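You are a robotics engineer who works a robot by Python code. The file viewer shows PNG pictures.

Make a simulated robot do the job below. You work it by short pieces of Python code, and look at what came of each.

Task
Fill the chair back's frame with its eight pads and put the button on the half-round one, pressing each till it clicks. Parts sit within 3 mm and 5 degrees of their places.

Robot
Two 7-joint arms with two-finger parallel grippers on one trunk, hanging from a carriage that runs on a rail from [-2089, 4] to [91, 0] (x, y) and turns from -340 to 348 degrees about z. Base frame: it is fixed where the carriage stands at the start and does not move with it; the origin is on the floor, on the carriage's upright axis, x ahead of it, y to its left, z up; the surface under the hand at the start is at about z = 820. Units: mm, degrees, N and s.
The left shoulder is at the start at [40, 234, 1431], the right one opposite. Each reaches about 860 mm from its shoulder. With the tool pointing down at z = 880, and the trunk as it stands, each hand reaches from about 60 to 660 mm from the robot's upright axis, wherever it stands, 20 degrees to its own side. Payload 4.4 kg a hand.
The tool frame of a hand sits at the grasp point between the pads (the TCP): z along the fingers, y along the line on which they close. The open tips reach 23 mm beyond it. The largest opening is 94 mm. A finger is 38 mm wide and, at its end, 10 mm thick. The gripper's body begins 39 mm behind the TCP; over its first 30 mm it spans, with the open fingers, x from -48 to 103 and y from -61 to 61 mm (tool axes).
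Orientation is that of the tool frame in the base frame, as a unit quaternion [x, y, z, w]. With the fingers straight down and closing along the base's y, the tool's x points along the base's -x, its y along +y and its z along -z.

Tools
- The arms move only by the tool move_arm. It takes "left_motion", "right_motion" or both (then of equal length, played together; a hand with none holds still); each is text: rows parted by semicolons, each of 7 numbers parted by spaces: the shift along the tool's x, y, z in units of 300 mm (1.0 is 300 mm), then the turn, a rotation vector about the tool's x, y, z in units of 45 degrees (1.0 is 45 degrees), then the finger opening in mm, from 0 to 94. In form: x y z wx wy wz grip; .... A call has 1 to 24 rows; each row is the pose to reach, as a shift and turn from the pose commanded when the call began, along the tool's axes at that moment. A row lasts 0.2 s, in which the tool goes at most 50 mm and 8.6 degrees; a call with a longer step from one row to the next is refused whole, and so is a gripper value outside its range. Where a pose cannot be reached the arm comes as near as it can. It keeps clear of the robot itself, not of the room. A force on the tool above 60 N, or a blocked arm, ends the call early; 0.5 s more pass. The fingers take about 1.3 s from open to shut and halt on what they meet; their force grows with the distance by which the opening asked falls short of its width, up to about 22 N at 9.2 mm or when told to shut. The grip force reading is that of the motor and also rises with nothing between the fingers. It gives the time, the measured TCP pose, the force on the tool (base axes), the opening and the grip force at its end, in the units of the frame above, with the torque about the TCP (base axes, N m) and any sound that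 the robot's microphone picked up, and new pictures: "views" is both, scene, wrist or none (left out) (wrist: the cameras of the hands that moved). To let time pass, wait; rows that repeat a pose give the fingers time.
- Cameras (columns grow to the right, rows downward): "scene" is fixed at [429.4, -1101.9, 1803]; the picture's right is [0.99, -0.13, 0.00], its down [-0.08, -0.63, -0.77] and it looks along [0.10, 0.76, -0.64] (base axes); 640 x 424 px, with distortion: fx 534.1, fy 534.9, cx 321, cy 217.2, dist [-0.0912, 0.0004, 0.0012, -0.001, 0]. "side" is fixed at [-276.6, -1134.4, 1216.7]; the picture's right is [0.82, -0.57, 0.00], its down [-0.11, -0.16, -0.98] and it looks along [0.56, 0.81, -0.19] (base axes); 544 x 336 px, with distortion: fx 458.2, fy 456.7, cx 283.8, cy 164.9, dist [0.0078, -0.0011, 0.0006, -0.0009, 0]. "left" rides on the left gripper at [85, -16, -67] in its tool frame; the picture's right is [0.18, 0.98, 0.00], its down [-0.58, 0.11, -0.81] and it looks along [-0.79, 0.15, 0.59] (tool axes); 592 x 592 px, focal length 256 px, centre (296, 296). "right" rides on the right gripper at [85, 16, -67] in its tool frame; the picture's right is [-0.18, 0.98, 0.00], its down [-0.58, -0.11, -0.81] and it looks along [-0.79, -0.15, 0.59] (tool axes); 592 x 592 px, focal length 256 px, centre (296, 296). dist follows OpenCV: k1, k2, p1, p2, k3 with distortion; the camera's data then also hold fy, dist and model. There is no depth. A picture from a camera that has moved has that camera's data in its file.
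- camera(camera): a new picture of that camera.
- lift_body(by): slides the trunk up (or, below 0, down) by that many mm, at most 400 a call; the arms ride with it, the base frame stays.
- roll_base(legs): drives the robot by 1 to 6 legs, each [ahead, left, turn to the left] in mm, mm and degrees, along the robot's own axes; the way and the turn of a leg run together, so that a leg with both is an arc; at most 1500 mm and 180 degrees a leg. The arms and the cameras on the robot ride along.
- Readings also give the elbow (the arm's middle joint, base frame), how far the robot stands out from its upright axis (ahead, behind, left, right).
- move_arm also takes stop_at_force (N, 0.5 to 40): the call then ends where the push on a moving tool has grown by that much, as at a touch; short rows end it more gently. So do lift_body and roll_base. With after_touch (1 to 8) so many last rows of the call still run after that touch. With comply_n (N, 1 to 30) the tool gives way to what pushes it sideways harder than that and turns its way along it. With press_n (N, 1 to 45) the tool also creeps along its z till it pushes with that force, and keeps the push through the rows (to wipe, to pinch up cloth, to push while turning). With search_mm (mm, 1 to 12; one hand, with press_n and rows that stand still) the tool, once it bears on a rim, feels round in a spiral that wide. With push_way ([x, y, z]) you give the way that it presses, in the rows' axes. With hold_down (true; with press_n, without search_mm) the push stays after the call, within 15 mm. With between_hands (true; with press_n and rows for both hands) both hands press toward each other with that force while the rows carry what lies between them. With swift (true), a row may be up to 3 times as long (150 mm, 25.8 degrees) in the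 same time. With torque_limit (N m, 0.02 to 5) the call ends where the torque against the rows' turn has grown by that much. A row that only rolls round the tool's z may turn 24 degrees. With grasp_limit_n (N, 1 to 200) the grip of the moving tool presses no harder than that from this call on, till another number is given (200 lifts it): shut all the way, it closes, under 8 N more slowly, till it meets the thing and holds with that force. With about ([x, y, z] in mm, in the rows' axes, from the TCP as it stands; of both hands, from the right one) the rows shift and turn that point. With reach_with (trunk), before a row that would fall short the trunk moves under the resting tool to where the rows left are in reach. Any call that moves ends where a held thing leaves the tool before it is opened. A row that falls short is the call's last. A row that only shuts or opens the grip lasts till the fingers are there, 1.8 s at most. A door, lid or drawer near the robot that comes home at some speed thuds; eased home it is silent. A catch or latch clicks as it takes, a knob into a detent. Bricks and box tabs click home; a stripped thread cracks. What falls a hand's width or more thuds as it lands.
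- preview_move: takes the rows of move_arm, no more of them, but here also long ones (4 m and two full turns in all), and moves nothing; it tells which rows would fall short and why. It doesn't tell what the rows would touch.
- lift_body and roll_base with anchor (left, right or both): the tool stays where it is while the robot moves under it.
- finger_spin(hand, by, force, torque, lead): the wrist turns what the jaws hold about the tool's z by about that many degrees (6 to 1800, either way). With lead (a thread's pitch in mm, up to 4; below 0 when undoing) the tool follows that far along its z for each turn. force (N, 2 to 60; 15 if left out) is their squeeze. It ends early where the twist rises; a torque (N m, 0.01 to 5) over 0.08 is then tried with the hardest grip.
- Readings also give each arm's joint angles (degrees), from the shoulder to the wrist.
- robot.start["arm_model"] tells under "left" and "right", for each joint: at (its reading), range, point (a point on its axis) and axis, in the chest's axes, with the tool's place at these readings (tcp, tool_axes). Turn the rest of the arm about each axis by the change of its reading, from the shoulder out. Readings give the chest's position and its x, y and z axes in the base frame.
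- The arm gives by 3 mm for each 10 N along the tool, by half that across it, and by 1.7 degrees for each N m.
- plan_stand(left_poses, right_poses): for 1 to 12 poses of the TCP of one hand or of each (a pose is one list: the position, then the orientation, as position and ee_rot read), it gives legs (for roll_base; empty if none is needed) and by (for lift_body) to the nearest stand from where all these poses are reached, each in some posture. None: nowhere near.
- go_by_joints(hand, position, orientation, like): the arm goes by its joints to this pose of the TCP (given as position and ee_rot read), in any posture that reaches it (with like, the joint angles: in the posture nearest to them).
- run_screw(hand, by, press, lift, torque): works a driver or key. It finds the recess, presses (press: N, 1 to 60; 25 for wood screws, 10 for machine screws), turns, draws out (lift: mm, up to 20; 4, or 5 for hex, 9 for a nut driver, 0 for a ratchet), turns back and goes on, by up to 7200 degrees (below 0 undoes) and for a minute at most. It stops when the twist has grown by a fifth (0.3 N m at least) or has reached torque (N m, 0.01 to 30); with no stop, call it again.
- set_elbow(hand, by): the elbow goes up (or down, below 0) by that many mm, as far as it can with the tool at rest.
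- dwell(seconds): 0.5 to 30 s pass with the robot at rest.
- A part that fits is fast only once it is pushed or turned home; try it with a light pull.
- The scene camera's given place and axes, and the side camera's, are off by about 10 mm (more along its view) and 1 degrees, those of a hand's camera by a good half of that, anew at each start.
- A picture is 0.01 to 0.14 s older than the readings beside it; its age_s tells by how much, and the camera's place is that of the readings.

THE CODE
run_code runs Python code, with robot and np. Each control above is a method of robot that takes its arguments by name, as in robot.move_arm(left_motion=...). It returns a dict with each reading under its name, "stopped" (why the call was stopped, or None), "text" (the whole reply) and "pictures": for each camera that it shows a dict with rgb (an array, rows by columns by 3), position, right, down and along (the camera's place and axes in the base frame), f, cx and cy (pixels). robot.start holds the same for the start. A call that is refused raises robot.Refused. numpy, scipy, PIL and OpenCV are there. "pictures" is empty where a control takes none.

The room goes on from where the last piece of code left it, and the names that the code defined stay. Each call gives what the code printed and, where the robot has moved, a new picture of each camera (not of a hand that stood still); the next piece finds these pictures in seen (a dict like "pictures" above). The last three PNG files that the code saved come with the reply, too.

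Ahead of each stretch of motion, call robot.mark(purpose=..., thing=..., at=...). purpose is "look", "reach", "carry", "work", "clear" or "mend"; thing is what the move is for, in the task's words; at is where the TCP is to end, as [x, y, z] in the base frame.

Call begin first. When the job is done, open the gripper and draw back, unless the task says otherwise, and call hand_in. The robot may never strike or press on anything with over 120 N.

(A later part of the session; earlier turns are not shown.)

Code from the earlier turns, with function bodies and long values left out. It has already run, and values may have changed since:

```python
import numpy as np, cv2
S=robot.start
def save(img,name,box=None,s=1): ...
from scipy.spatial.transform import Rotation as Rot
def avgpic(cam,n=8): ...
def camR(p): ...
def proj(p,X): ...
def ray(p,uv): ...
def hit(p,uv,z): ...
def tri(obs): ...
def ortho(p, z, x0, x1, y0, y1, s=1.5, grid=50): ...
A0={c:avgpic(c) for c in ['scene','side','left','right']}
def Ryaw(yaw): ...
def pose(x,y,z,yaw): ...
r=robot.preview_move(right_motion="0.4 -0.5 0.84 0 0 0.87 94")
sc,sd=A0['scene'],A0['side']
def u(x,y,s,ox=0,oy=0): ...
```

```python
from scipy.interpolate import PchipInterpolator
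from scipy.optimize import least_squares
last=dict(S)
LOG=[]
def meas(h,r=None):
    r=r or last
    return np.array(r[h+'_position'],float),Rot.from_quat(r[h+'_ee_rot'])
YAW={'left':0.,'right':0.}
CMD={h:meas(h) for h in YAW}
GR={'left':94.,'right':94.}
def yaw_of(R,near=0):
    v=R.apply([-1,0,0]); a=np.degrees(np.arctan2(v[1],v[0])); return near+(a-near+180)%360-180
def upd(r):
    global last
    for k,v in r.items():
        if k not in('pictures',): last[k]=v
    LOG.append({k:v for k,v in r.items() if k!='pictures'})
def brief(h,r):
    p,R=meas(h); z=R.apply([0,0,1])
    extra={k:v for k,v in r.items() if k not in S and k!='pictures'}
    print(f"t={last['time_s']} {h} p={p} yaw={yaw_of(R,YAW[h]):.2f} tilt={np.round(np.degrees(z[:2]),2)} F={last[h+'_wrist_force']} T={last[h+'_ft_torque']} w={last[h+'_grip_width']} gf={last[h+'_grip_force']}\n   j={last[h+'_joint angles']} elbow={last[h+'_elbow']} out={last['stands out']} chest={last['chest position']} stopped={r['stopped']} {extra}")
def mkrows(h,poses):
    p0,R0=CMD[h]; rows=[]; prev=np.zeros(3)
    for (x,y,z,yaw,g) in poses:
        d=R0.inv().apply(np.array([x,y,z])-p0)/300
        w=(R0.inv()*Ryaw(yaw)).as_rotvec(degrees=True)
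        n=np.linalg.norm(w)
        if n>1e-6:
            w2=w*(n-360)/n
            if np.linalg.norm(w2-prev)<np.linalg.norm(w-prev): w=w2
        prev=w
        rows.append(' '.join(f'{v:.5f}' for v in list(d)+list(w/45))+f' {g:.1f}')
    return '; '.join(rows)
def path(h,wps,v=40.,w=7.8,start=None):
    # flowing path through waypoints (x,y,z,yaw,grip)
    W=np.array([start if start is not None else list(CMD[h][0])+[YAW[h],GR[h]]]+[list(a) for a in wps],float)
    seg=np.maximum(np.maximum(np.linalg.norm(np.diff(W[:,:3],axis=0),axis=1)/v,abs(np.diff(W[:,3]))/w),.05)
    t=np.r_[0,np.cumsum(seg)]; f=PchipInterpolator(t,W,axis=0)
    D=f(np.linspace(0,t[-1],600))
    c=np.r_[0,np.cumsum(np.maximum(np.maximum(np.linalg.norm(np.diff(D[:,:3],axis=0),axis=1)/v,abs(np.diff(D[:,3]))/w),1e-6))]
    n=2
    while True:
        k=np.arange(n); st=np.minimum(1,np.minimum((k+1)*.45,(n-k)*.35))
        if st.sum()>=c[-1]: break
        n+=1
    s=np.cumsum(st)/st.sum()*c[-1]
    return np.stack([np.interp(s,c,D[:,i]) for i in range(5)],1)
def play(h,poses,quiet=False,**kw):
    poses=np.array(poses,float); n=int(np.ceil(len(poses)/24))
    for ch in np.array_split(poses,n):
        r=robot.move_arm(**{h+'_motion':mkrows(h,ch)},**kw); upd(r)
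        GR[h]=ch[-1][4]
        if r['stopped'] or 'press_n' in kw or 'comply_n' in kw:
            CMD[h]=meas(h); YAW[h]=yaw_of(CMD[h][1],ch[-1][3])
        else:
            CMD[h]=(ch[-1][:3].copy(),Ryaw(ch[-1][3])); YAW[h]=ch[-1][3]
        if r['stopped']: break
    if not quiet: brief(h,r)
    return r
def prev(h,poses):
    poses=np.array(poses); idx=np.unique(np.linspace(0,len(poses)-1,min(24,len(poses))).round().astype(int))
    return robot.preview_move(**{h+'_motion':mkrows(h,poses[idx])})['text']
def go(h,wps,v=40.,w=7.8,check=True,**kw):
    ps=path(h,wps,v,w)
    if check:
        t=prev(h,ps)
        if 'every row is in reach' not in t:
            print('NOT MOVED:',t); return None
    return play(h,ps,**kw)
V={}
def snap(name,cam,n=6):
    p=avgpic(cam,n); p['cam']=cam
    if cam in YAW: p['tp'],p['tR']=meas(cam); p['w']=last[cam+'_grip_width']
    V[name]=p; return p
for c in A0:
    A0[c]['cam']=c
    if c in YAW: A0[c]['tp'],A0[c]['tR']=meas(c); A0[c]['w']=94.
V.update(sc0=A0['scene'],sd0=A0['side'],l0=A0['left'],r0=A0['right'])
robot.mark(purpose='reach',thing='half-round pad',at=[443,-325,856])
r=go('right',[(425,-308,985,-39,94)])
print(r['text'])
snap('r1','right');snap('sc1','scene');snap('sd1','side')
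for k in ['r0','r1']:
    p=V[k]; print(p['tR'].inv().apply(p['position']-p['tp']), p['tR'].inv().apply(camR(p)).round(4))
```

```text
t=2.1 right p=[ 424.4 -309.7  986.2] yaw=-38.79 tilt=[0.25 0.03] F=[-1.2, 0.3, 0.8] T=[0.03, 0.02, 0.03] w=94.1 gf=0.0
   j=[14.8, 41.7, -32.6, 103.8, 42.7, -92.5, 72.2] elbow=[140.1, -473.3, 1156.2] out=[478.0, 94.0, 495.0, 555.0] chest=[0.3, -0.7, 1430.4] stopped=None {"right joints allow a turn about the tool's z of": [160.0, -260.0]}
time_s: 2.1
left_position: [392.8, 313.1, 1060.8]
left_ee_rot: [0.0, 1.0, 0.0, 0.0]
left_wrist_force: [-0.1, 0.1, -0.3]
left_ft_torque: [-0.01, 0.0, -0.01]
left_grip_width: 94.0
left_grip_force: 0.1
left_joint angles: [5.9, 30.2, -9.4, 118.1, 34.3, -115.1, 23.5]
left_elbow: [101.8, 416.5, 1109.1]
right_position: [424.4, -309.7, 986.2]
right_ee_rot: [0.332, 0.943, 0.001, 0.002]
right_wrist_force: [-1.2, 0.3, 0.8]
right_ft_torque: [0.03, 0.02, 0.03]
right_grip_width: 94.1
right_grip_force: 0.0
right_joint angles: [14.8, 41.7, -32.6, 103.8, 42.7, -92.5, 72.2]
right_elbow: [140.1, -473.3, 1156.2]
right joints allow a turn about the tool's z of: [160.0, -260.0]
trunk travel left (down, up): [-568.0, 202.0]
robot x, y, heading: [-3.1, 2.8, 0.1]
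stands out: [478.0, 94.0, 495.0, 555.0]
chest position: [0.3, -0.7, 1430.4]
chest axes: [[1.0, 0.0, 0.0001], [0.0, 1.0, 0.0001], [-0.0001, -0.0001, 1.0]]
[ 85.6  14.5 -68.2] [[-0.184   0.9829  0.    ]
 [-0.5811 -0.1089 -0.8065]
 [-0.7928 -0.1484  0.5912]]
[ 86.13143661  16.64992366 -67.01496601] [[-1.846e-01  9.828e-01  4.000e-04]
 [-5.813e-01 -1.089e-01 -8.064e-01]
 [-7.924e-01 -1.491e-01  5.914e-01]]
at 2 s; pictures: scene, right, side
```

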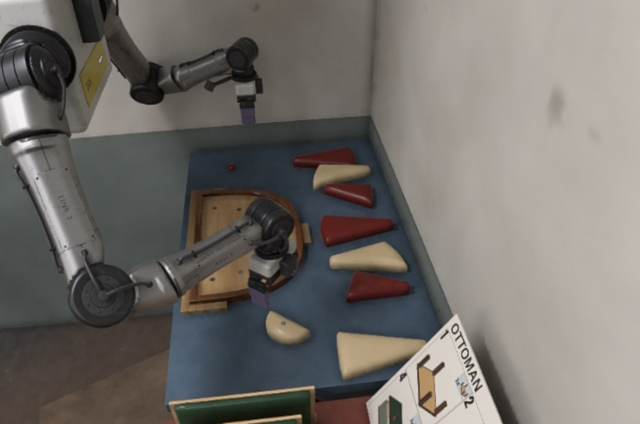

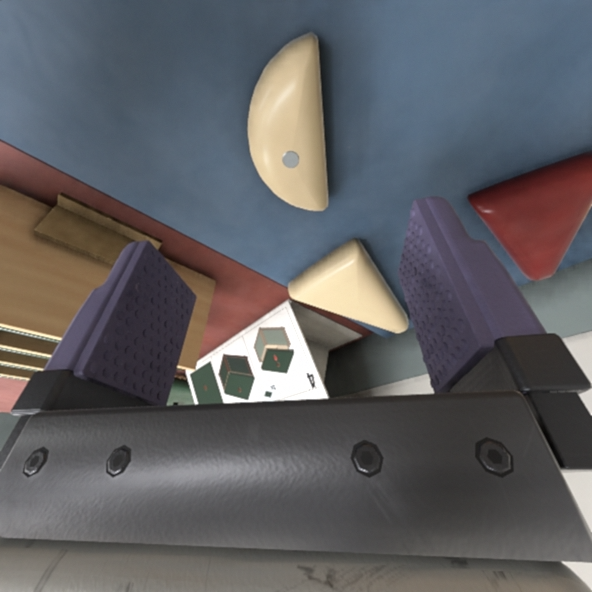

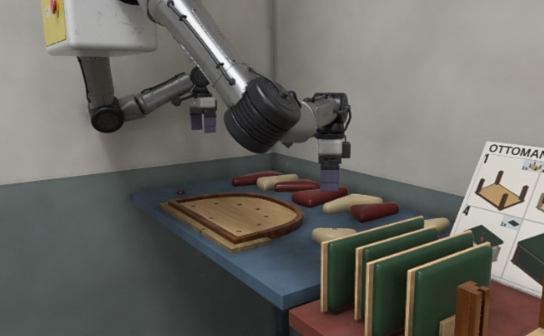

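```python
MT={'right':np.array([85,16,-67.]),'left':np.array([85,-16,-67.])}
_r=np.array([[-0.184,0.9829,0],[-0.5811,-0.1089,-0.8065],[-0.7928,-0.1484,0.5912]])
_l=np.array([[0.184,0.9829,0],[-0.5811,0.1089,-0.8065],[-0.7928,0.1484,0.5912]])
MR={'right':Rot.from_matrix(_r.T),'left':Rot.from_matrix(_l.T)}  # camera->tool
def toolpose(p):
    R=Rot.from_matrix(camR(p).T)*MR[p['cam']].inv(); return p['position']-R.apply(MT[p['cam']]),R
for k in ['r0','r1','l0']:
    t,R=toolpose(V[k]); print(k,t.round(2),yaw_of(R),np.degrees(R.apply([0,0,1])[:2]))
def toolcam(h,c=np.zeros(6)):
    R=(MR[h]*Rot.from_rotvec(c[3:],degrees=True)).as_matrix().T
    return dict(position=MT[h]+c[:3],right=R[0],down=R[1],along=R[2],f=256.4,cx=296.,cy=296.)
def crop(p,box,s,pts=None,lines=None,gam=1):
    im=p['rgb'][box[1]:box[3],box[0]:box[2]]
    if gam!=1: im=(255*(im/255.)**gam).astype(np.uint8)
    im=cv2.resize(np.ascontiguousarray(im),None,fx=s,fy=s,interpolation=cv2.INTER_CUBIC)
    T=lambda q:((np.asarray(q,float)-box[:2]+.5)*s-.5)
    if pts is not None:
        for q in pts: cv2.circle(im,tuple(int(round(a)) for a in T(q)),2,(0,255,0),-1)
    if lines is not None:
        for L in lines: cv2.polylines(im,[(T(L)*16).round().astype(np.int32)],True,(0,255,0),1,cv2.LINE_AA,4)
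    return im
for h,k,n in [('right','r1','a.png'),('left','l0','b.png')]:
    tc=toolcam(h)
    L=[proj(tc,[[19,y,23],[-19,y,23],[-19,y,-23],[19,y,-23]]) for y in(-47,47)]
    save(crop(V[k],(0,180,592,570),2.7,lines=L,gam=.6),n)
save(ortho(V['r1'],835,370,530,-400,-240,5,10),'c.png')
```

```text
r0 [ 569.3 -177.9 1115.2] 0.0 [3.18055468e-15 3.18055468e-15]
r1 [ 423.85 -308.52  986.19] -38.82398750933456 [0.22462676 0.0270909 ]
l0 [ 392.38  312.37 1061.84] -0.027229095906648126 [-0.11060933  0.01076916]
at 2 s; pictures: a.png, b.png, c.png
```

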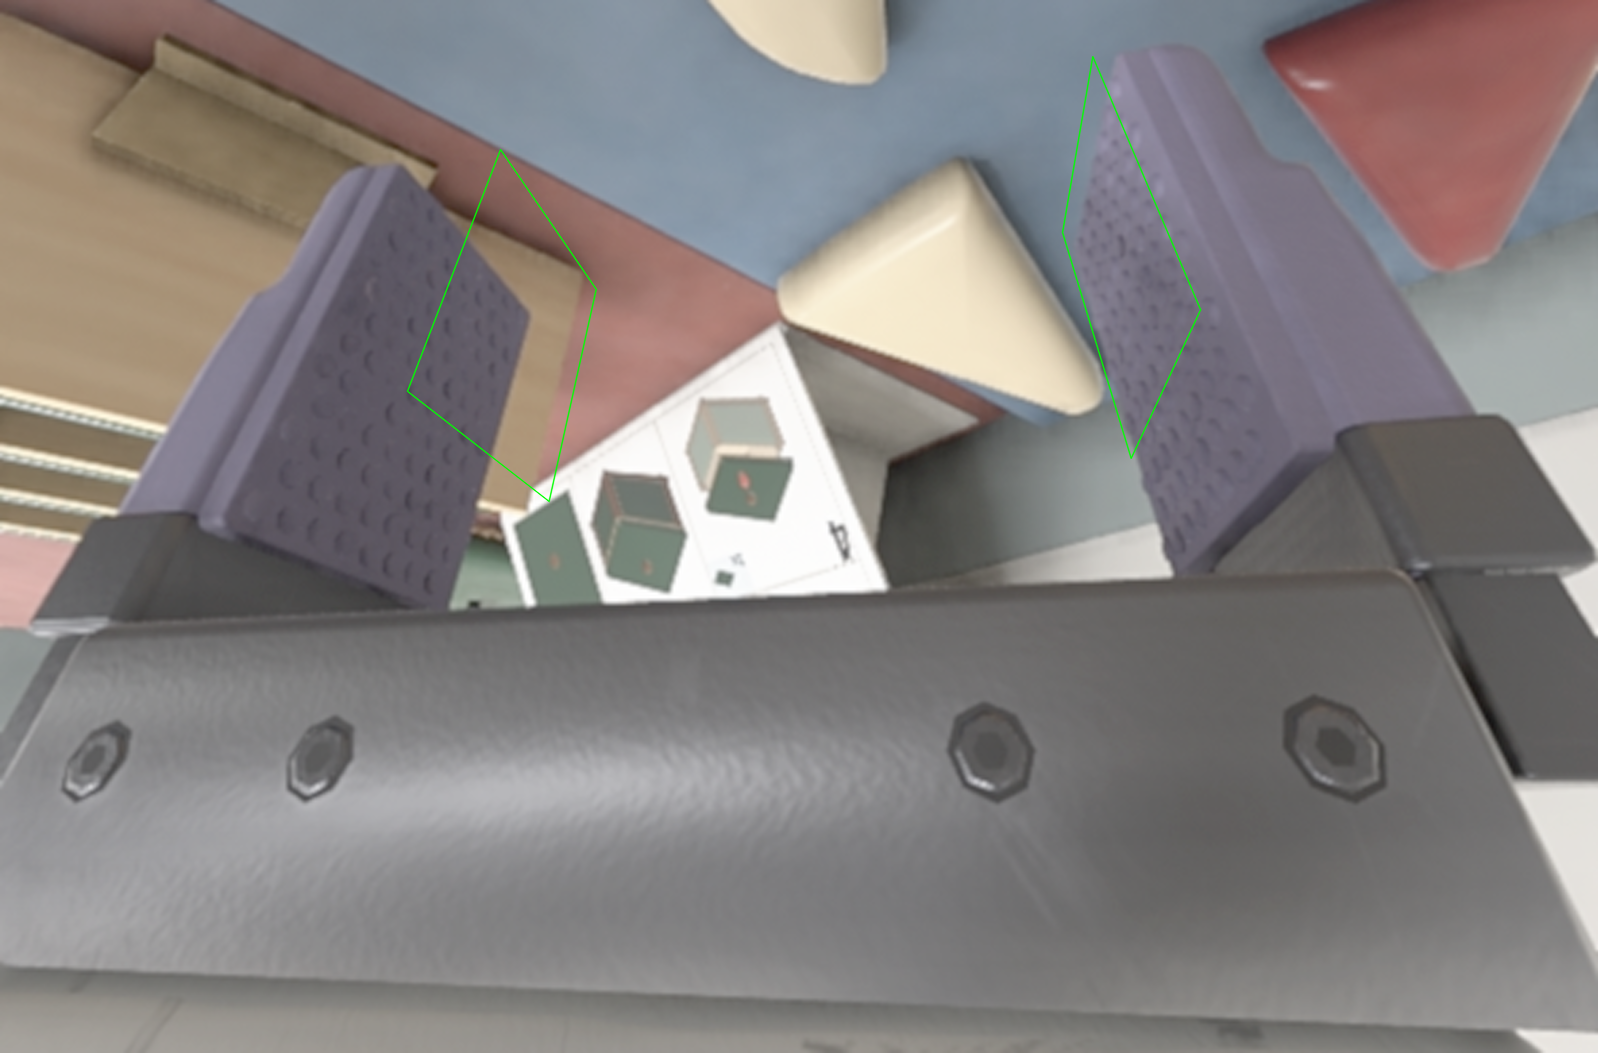

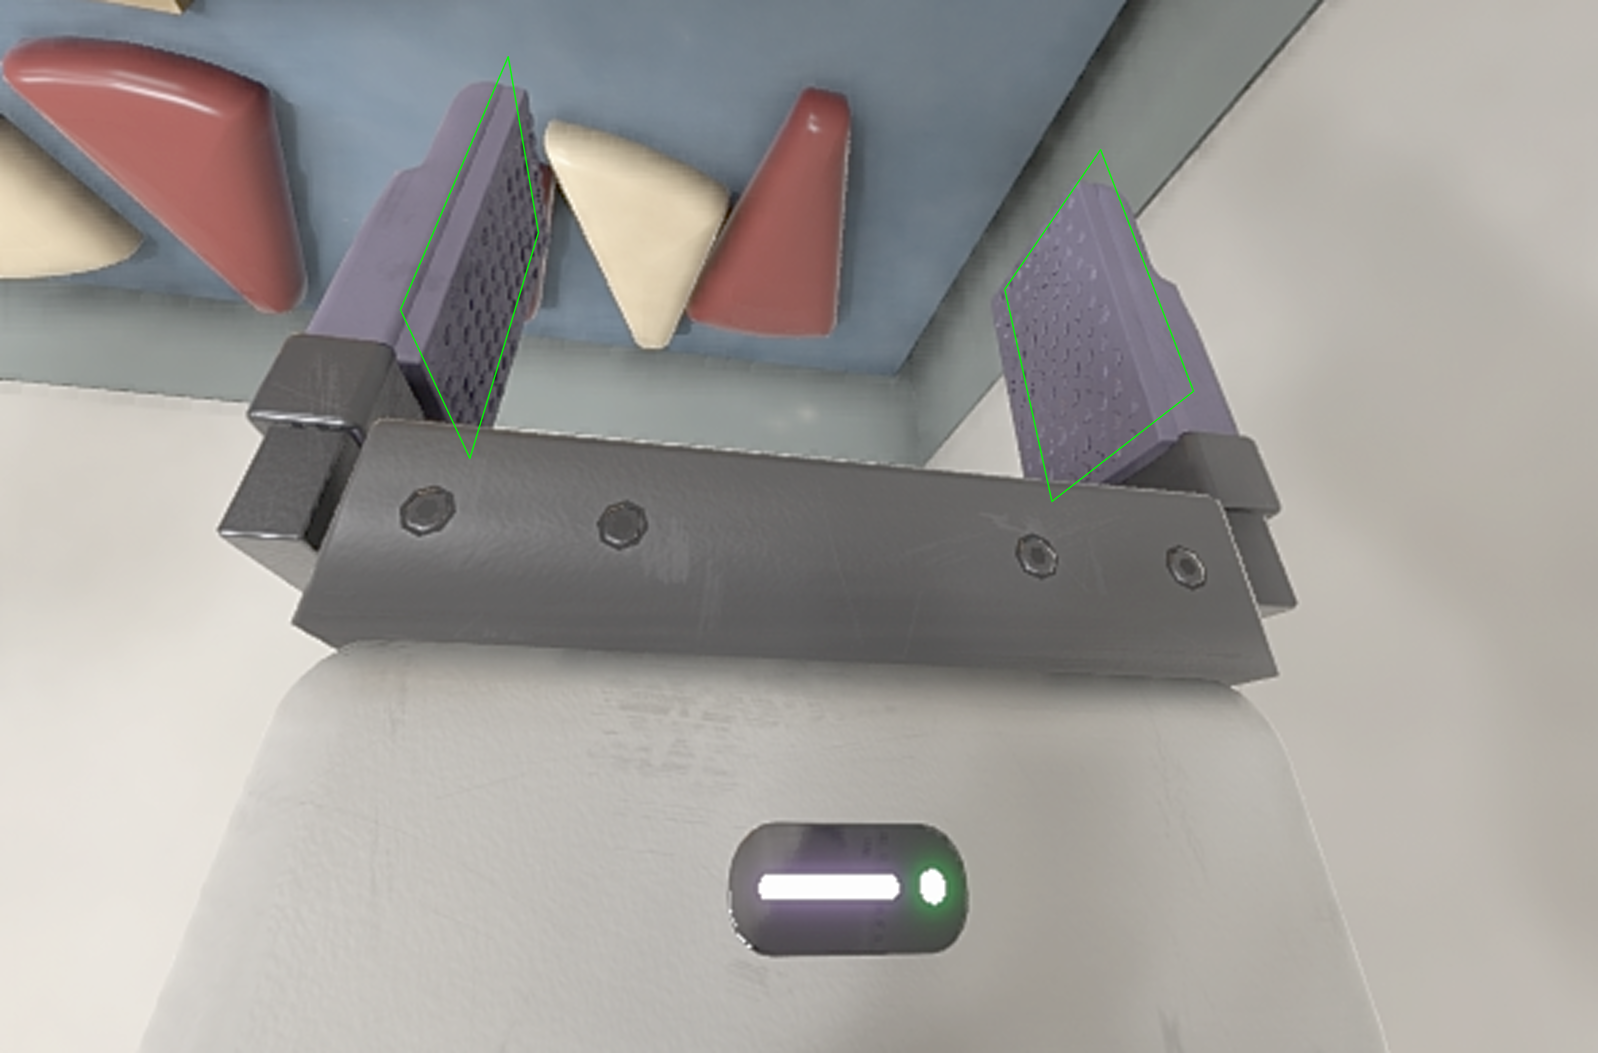

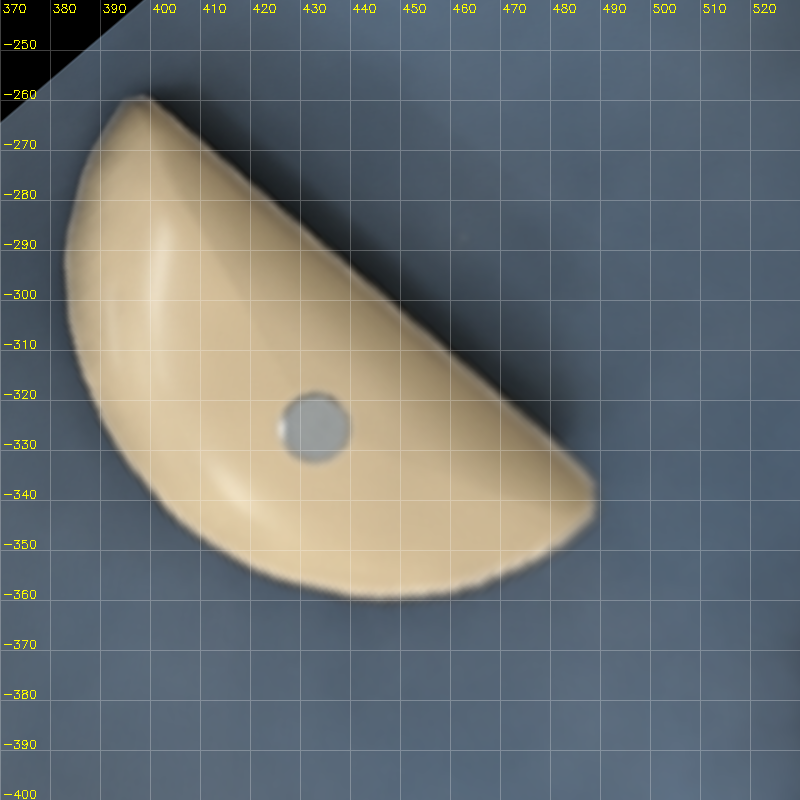

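```python
def gridcrop(p,box,s,gam=.6,step=10):
    im=crop(p,box,s,gam=gam); ov=im.copy()
    for x in range(int(np.ceil(box[0]/step))*step,box[2],step):
        X=int(round((x-box[0]+.5)*s-.5)); cv2.line(ov,(X,0),(X,im.shape[0]),(255,255,0),1); cv2.putText(im,str(x),(X+1,10),0,.35,(255,255,0),1)
    for y in range(int(np.ceil(box[1]/step))*step,box[3],step):
        Y=int(round((y-box[1]+.5)*s-.5)); cv2.line(ov,(0,Y),(im.shape[1],Y),(255,255,0),1); cv2.putText(im,str(y),(1,Y-1),0,.35,(255,255,0),1)
    return cv2.addWeighted(im,.85,ov,.15,0)
save(np.hstack([crop(V['r0'],(60,190,210,420),5,gam=.6),crop(V['r0'],(380,190,540,420),5,gam=.6)]),'a.png')
save(np.hstack([crop(V['l0'],(100,200,230,400),6,gam=.6),crop(V['l0'],(350,200,480,400),6,gam=.6)]),'b.png')
```

```text
at 2 s; pictures: a.png, b.png
```

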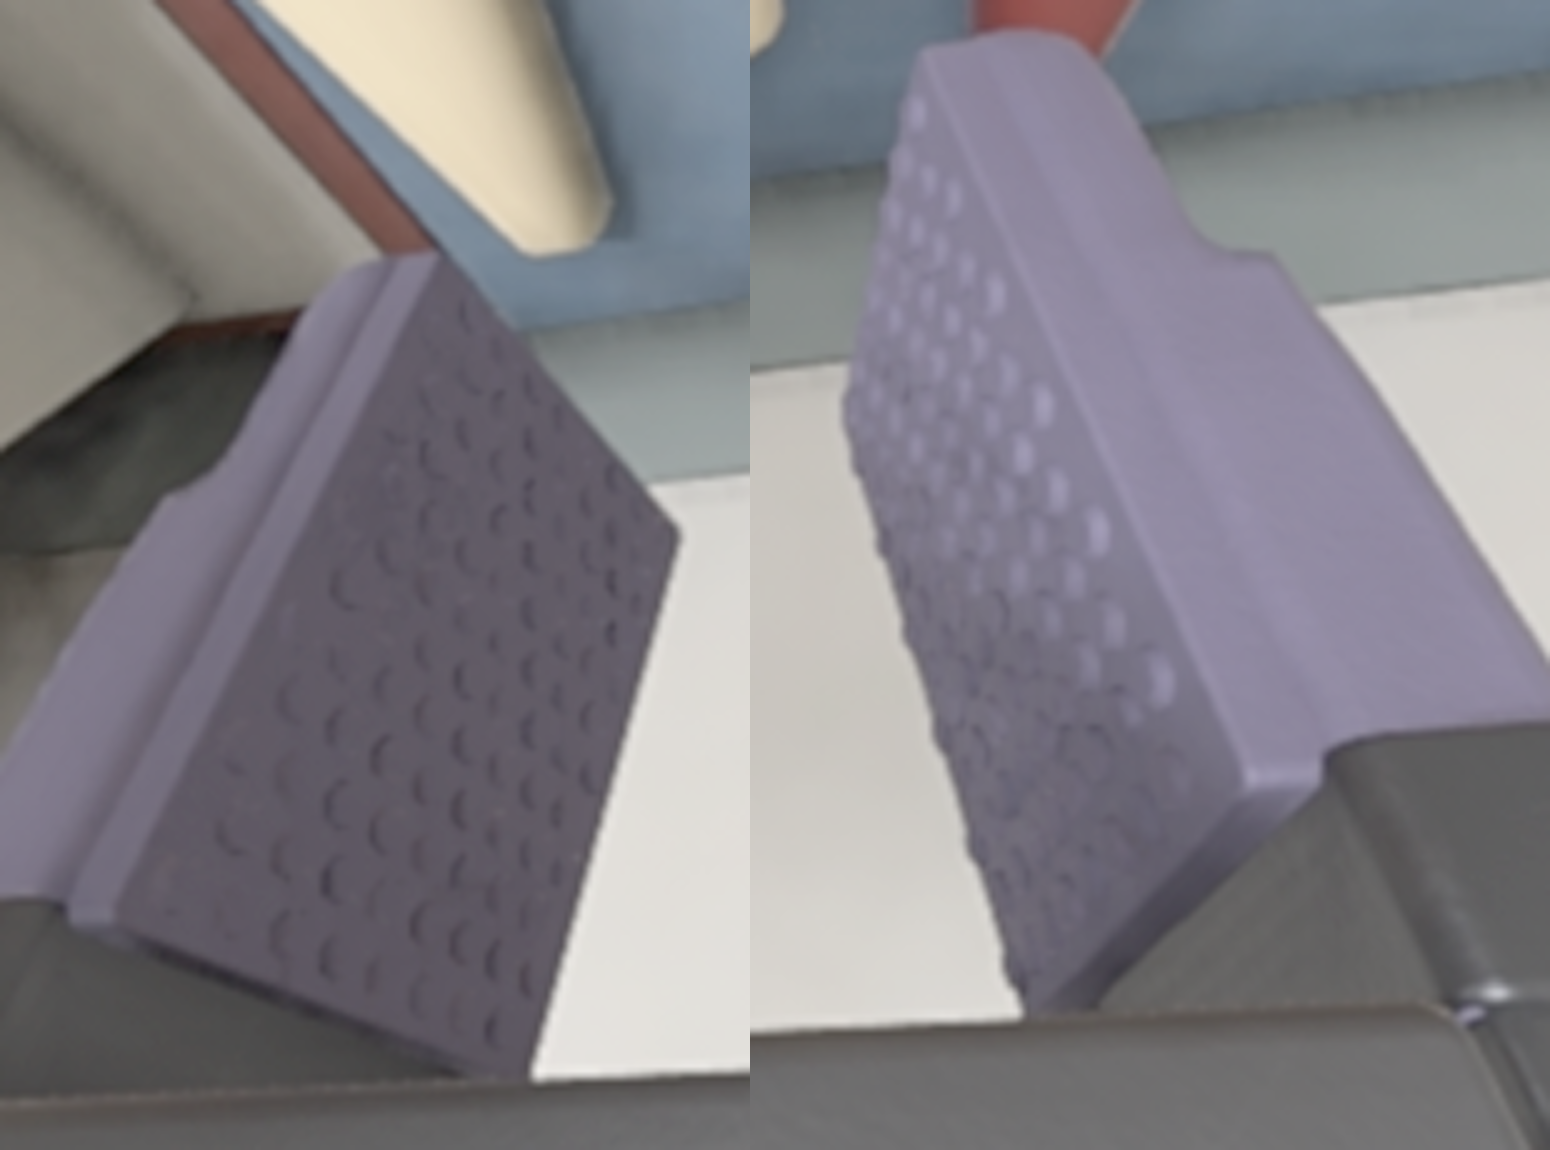

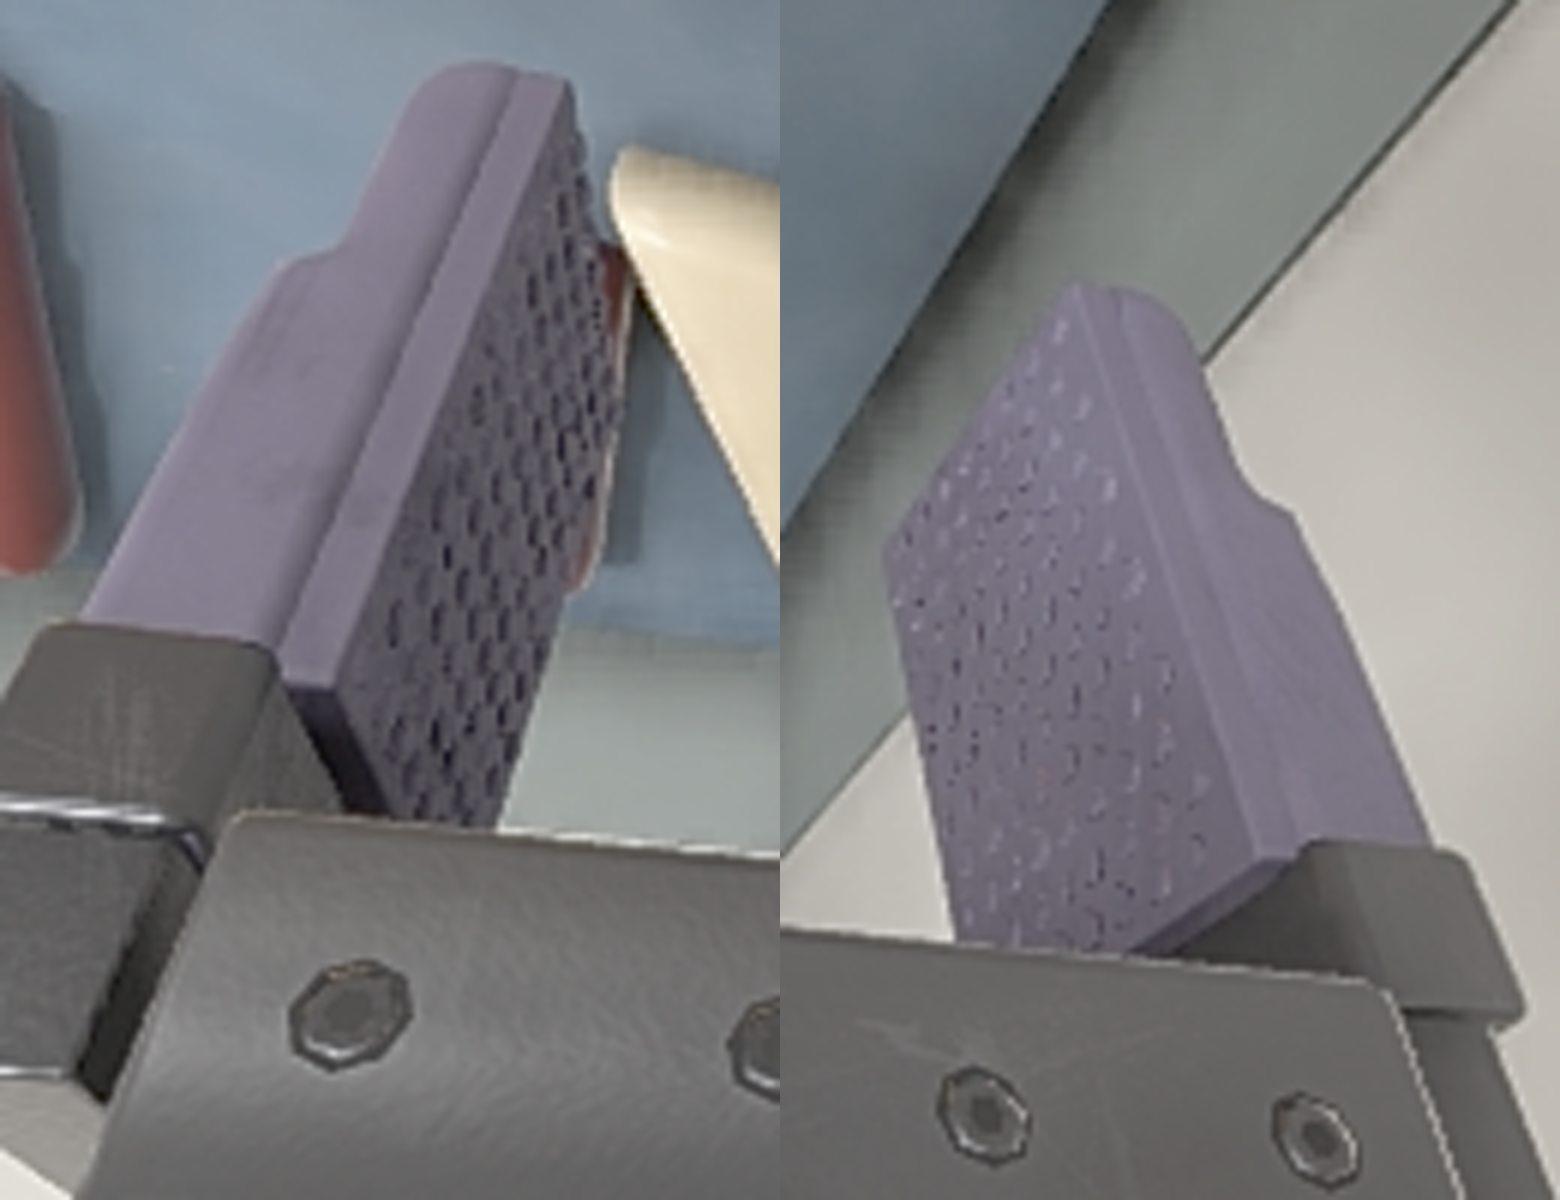

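```python
ra=lambda x,y:u(x,y,5,60,190); rb=lambda x,y:u(x-750,y,5,380,190)
la=lambda x,y:u(x,y,6,100,200); lb=lambda x,y:u(x-780,y,6,350,200)
z27=lambda x,y:u(x,y,2.7,0,180)
# geometry: hx, hy, ztip, zbase, sx, sz, sy1, sy2
g0=np.array([19,47.2,23,-21,22,-46,22,42.]); gs=np.array([.5,.4,.6,5,8,8,8,8])
def gpts(g):
    hx,hy,zt,zb,sx,sz,s1,s2=g
    return dict(nt_m=[hx,-hy,zt],ft_m=[-hx,-hy,zt],nb_m=[hx,-hy,zb],nt_p=[hx,hy,zt],ft_p=[-hx,hy,zt],nb_p=[hx,hy,zb],s0=[sx,-s2,sz],s1=[sx,-s1,sz],s2=[sx,s1,sz],s3=[sx,s2,sz],fb_m=[-hx,-hy,zb],fb_p=[-hx,hy,zb])
GO={'right':dict(nt_m=ra(440,251),ft_m=ra(684,533),nb_m=ra(113,927),nt_p=rb(922,46),ft_p=rb(841,408),nb_p=rb(1252,782),s0=z27(95,761),s1=z27(319,758),s2=z27(991,751),s3=z27(1334,748)),
    'left':dict(nt_m=la(567,76),nb_m=la(333,688),nt_p=lb(1073,280),ft_p=lb(881,544),nb_p=lb(1260,858),s0=z27(427,510),s1=z27(622,524),s2=z27(1036,555),s3=z27(1186,566))}
GL={'right':[('ft_m','fb_m',ra(531,1078)),('ft_p','fb_p',rb(1023,1015))],'left':[('ft_m','fb_m',la(497,828)),('ft_m','fb_m',la(565,595)),('ft_p','fb_p',lb(954,940))]}
def grip_res(c,g):
    out=[(g-g0)/gs]; Pn=gpts(g)
    for h in GO:
        tc=toolcam(h,c[h])
        for k,uv in GO[h].items(): out.append((proj(tc,Pn[k])-uv)/(.4 if k[0]=='s' else .7))
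        for a,b,uv in GL[h]:
            A,B=proj(tc,[Pn[a],Pn[b]]); d=(B-A)/np.linalg.norm(B-A); e=uv-A; out.append([(d[0]*e[1]-d[1]*e[0])/.7])
        out.append(c[h]/np.array([7,7,7,.7,.7,.7]))
    return np.concatenate(out)
s=least_squares(lambda x:grip_res({'right':x[:6],'left':x[6:12]},x[12:]),np.r_[np.zeros(12),g0])
np.set_printoptions(suppress=True,precision=2,linewidth=170)
print(s.x,s.cost); print(np.sqrt(np.diag(np.linalg.inv(s.jac.T@s.jac)))); print(s.fun)
CAL={'right':s.x[:6].copy(),'left':s.x[6:12].copy(),'scene':np.zeros(6),'side':np.zeros(6)}; GG=s.x[12:].copy()
def cor(p,C=None,d=None):
    C=C or CAL; c=C[p['cam']]; q=dict(p); R=Rot.from_matrix(camR(p).T)
    if p['cam'] in MR:
        q['position']=p['position']+(R*MR[p['cam']].inv()).apply(c[:3])
    else: q['position']=p['position']+c[:3]
    R=R*Rot.from_rotvec(c[3:],degrees=True)
    if d is not None:
        q['position']=q['position']+d[:3]; R=Rot.from_rotvec(d[3:],degrees=True)*R
    M=R.as_matrix().T; q['right'],q['down'],q['along']=M
    return q
print(hit(cor(V['r1']),[[291,159]],855))
a=ortho(cor(V['r1']),820,370,830,-520,-150,2,50); b=ortho(cor(V['r0']),820,370,830,-520,-150,2,50)
save(np.hstack([a,b]),'a.png')
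print(hit(cor(A0['left']),[[591,62],[425,262]],900),hit(cor(A0['left']),[[525,0],[335,317]],820))
```

```text
[-11.86   3.28  17.1   -0.82   0.05  -0.06   8.84  -1.31  -2.56  -0.53   0.25  -0.83  18.39  47.37  23.   -27.94  26.13 -47.37  21.4   38.95] 14.407080398241185
[0.61 0.24 0.9  0.22 0.11 0.08 0.79 0.31 1.04 0.25 0.15 0.1  0.18 0.37 0.59 0.74 0.37 0.83 0.2  0.36]
[-1.23  0.42  0.   -1.39  0.52 -0.17 -0.07 -0.38  0.34 -0.4  -0.09 -0.88 -0.24 -0.83 -0.33 -0.51  0.41  1.83  0.07  0.78  0.29  0.23 -0.15  0.65 -0.48  0.06  0.22 -0.78
  0.22  0.34 -1.69  0.47  2.44 -1.17  0.07 -0.08  0.5   0.2   0.02 -0.25 -0.27 -0.34  0.36  0.56 -0.61  0.01 -0.08  0.03 -0.22  0.33  0.52 -0.15 -0.26 -0.18 -0.26 -0.05
  0.74  1.26 -0.19 -0.37 -0.76  0.36 -1.19]
[[ 435.53 -318.28  855.  ]]
[[307.13 498.23 900.  ]
 [505.28 504.65 900.  ]] [[290.65 476.33 820.  ]
 [785.9  482.34 820.  ]]
at 2 s; pictures: a.png
```

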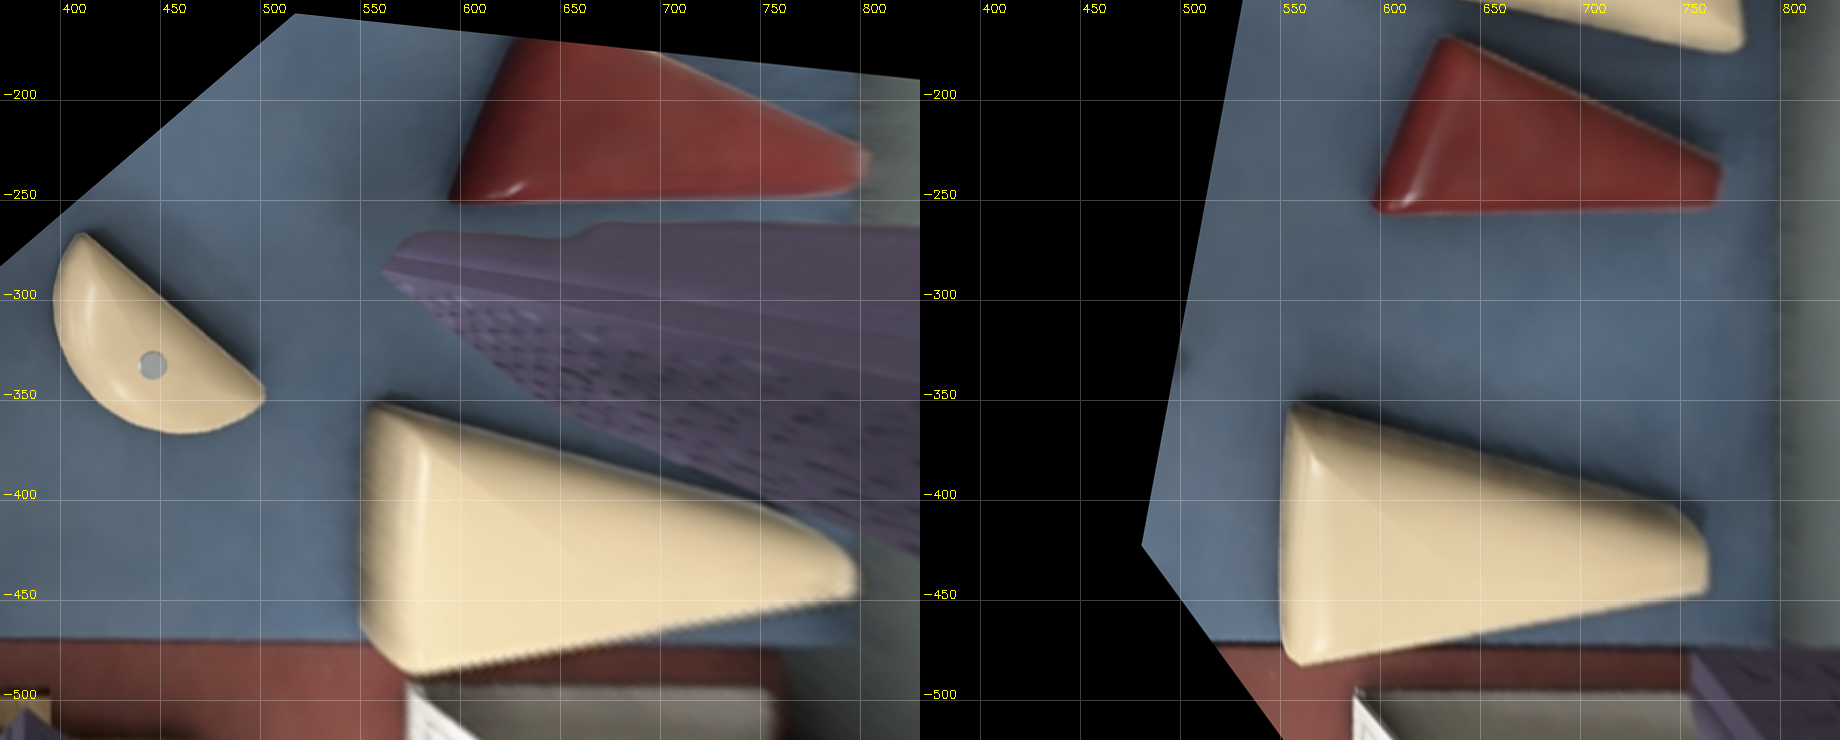

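```python
from scipy.ndimage import map_coordinates, gaussian_filter1d
from scipy.spatial import ConvexHull
def clip_poly(P,n,d):
    s=P@n-d; out=[]
    if (s<=0).all(): return P
    for i in range(len(P)):
        j=(i+1)%len(P)
        if s[i]<=0: out.append(P[i])
        if s[i]*s[j]<0: out.append(P[i]+(P[j]-P[i])*s[i]/(s[i]-s[j]))
    return np.array(out)
def inset(P,d):
    if abs(d)<1e-9: return P
    E=np.roll(P,-1,0)-P; L=np.linalg.norm(E,axis=1); ok=L>1e-6
    N=np.c_[E[ok,1],-E[ok,0]]/L[ok,None]; D=(N*P[ok]).sum(1)-d
    Q=P if d>0 else np.array([[-999,-999],[999,-999],[999,999],[-999,999.]])
    for n,dd in zip(N,D): Q=clip_poly(Q,n,dd)
    return Q
def solid(P,prof):
    H,hs,ri,cb,ch=prof  # height, shoulder height, top inset, bottom chamfer inset, chamfer height
    rings=[(0,cb),(ch,0)]+[(hs+(H-hs)*np.sin(a),ri*(1-np.cos(a))) for a in np.radians([0,22.5,45,67.5,90])]
    return np.vstack([np.c_[Q,np.full(len(Q),z)] for z,Q in [(z,inset(P,d)) for z,d in rings]])
def place(X,q):
    # q: x,y,z,yaw[,rx,ry]
    R=Rot.from_euler('z',q[3],degrees=True)
    if len(q)>4: R=R*Rot.from_rotvec([q[4],q[5],0],degrees=True)
    return R.apply(X)+np.array(q[:3])
def hull2(p,X):
    c=(X-p['position'])@p['along']; uv=proj(p,X[c>3]); h=ConvexHull(uv); return uv[h.vertices],h.equations
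def edge_search(p,pts,nrm,rng=4,mode='any',thr=4,mask=None):
    t=np.arange(-rng-2,rng+2.01,.25); Q=pts[:,None,:]+nrm[:,None,:]*t[None,:,None]
    Hh,Ww=p['rgb'].shape[:2]
    ok=(Q[...,0].min(1)>=0)&(Q[...,0].max(1)<=Ww-1)&(Q[...,1].min(1)>=0)&(Q[...,1].max(1)<=Hh-1)
    Q=Q[ok];pts=pts[ok];nrm=nrm[ok]; idx=np.nonzero(ok)[0]
    if len(Q)==0: return np.zeros((0,2)),idx
    C=np.stack([map_coordinates(p['rgb'][...,k].astype(float),[Q[...,1],Q[...,0]],order=1) for k in range(3)],-1)
    G=gaussian_filter1d(C,2.4,axis=1,order=1)*4
    g={'any':lambda:np.linalg.norm(G,axis=-1)/1.7,'rb':lambda:-(G[...,0]-.6*G[...,2]),'rg':lambda:-(G[...,0]-1.25*G[...,1])}[mode]()
    g2=g*np.exp(-.5*(t/(rng*1.0))**2); g2[:,abs(t)>rng]=0
    k=g2.argmax(1); i=np.arange(len(k))
    for _ in range(4): k=np.clip(k+(g[i,k+1]>g[i,k]).astype(int)-(g[i,k-1]>g[i,k]).astype(int),1,len(t)-2)
    a,b,c=g[i,k-1],g[i,k],g[i,k+1]; off=np.clip((a-c)/(2*(a-2*b+c)-1e-9),-1,1)
    E=pts+nrm*(t[k]+off*.25)[:,None]; good=(b>thr)&(abs(t[k])<rng)
    if mask is not None: good&=~mask[E[:,1].round().astype(int),E[:,0].round().astype(int)]
    return E[good],idx[good]
def hull_samples(Hv,step=3):
    E=np.roll(Hv,-1,0)-Hv; L=np.linalg.norm(E,axis=1); c=np.r_[0,np.cumsum(L)]
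    s=np.arange(0,c[-1],step); i=np.searchsorted(c,s,'right')-1
    return Hv[i]+E[i]*((s-c[i])/L[i])[:,None], np.c_[E[i,1],-E[i,0]]/L[i,None]
def fingermask(p):
    m=np.zeros(p['rgb'].shape[:2],np.uint8)
    if p['cam'] not in MR: return m>0
    tc=toolcam(p['cam'],CAL[p['cam']]); w=p['w']/2
    box=lambda xs,ys,zs:np.array([[x,y,z] for x in xs for y in ys for z in zs],float)
    Bs=[box((-27,27),(-52,52),(-39,-60))]
    for s in(-1,1): Bs+=[box((-19,19),(s*w,s*(w+10.5)),(23,-30)),box((-19,19),(s*w,s*(w+17)),(3,-30)),box((-21,21),(s*w,s*(w+20)),(-24,-50))]
    for B in Bs: cv2.fillConvexPoly(m,hull2(tc,B)[0].round().astype(np.int32),1)
    m[(405 if p['cam']=='right' else 385):]=1
    return cv2.dilate(m,np.ones((7,7),np.uint8))>0
def sil_edges(p,X,rng,mode,mask,step=3,thr=4):
    pts,n=hull_samples(hull2(p,X)[0],step); return edge_search(p,pts,n,rng,mode,thr,mask)[0]
def sil_res(p,X,E):
    if len(E)==0: return np.zeros(0)
    eq=hull2(p,X)[1]; return (E@eq[:,:2].T+eq[:,2]).max(1)
def halfround(R,x0,n=20):
    a=np.radians(np.linspace(-90,90,n+1)); P=np.c_[R*np.cos(a),R*np.sin(a)]
    P=np.vstack([P,[[-20,R],[-20,-R]]]); return clip_poly(P,np.array([-1.,0]),-x0)
PROF=np.array([36,18,13,1.,3])
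p=cor(V['r1']); mk=fingermask(p)
x=np.array([453,-300,-130.5,60,1.])
f=lambda x:place(solid(halfround(x[3],x[4]),PROF),[x[0],x[1],820,x[2]])
for rng in(10,5,3):
    E=sil_edges(p,f(x),rng,'rb',mk)
    s=least_squares(lambda x:sil_res(p,f(x),E),x,loss='soft_l1',f_scale=.5,diff_step=1e-5); x=s.x; print(x,len(E),s.fun.std())
save(crop(p,(220,20,360,230),5,lines=[hull2(p,f(x))[0]]),'a.png')
for z in (850,855,860): print(z,Rot.from_euler('z',-x[2],degrees=True).apply(hit(p,[[290.6,158.6]],z)[0]-[x[0],x[1],820]))
HRx=x.copy()
```

```text
Traceback (most recent call last):
  File "code10", line 74, in <lambda>
    s=least_squares(lambda x:sil_res(p,f(x),E),x,loss='soft_l1',f_scale=.5,diff_step=1e-5); x=s.x; print(x,len(E),s.fun.std())
                                       ~^^^
  File "code10", line 71, in <lambda>
    f=lambda x:place(solid(halfround(x[3],x[4]),PROF),[x[0],x[1],820,x[2]])
                     ~~~~~^^^^^^^^^^^^^^^^^^^^^^^^^^^
  File "code10", line 22, in solid
    return np.vstack([np.c_[Q,np.full(len(Q),z)] for z,Q in [(z,inset(P,d)) for z,d in rings]])
                                                                ~~~~~^^^^^
  File "code10", line 14, in inset
    E=np.roll(P,-1,0)-P; L=np.linalg.norm(E,axis=1); ok=L>1e-6
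                           ~~~~~~~~~~~~~~^^^^^^^^^^
numpy.exceptions.AxisError: axis 1 is out of bounds for array of dimension 1
at 2 s; pictures: none, as the robot has not moved
```

```python
def lsq(fun,x0,eps=.02,fs=.5,loss='soft_l1',nfev=30):
    x0=np.array(x0,float); g=lambda d:fun(x0+d)
    def jac(d):
        r0=g(d); return np.stack([(g(d+eps*e)-r0)/eps for e in np.eye(len(d))],1)
    s=least_squares(g,np.zeros(len(x0)),jac=jac,loss=loss,f_scale=fs,max_nfev=nfev,xtol=1e-4,ftol=1e-4); s.x=s.x+x0; return s
x=np.array([453,-300,-130.5,60,1.])
for rng in(10,5,3):
    E=sil_edges(p,f(x),rng,'rb',mk)
    s=lsq(lambda x:sil_res(p,f(x),E),x); x=s.x; print(x,len(E),s.fun.std())
save(crop(p,(220,20,360,230),5,lines=[hull2(p,f(x))[0]]),'a.png')
for z in (850,855,860): print(z,Rot.from_euler('z',-x[2],degrees=True).apply(hit(p,[[290.6,158.6]],z)[0]-[x[0],x[1],820]))
HRx=x.copy()
```

```text
[ 449.78 -299.76 -130.33   53.88   -0.99] 152 0.3464571068538418
[ 449.6  -299.87 -130.3    53.72   -1.18] 147 0.34007292048497334
[ 449.66 -299.82 -130.32   53.78   -1.11] 145 0.3579490848508545
850 [23.92  3.3  30.  ]
855 [23.44  0.85 35.  ]
860 [22.96 -1.6  40.  ]
at 2 s; pictures: a.png
```

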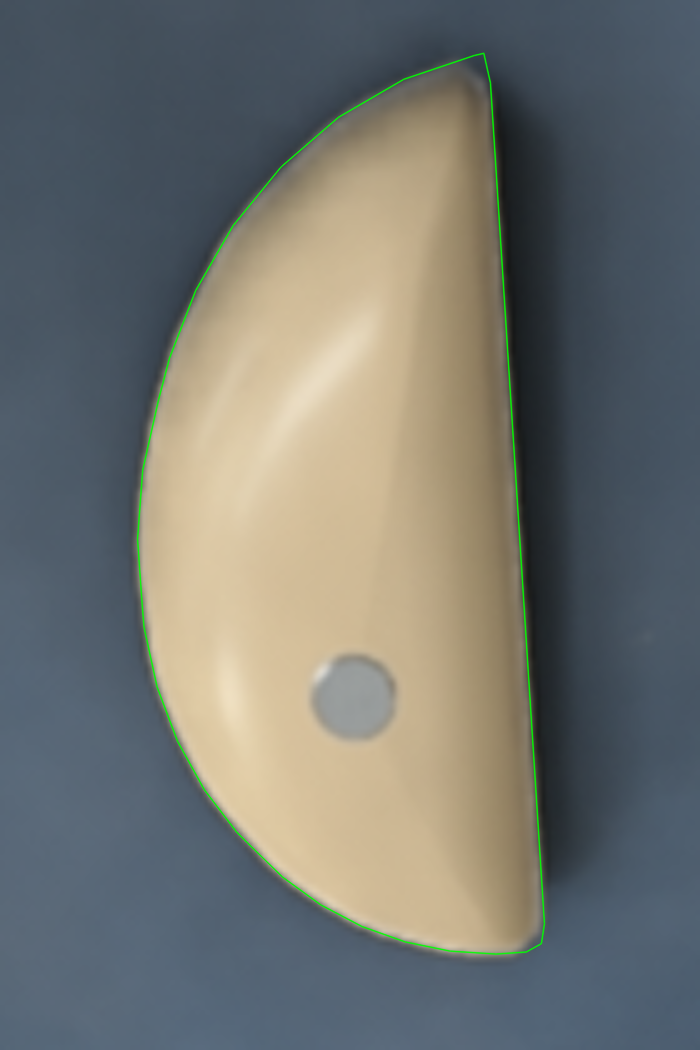

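```python
save(crop(V['sd1'],(150,180,310,260),10,gam=.75),'a.png')
save(crop(V['sc1'],(170,180,320,320),9,gam=.75),'b.png')
save(crop(V['l0'],(0,0,210,200),6,gam=.75),'c.png')
```

```text
at 2 s; pictures: a.png, b.png, c.png
```

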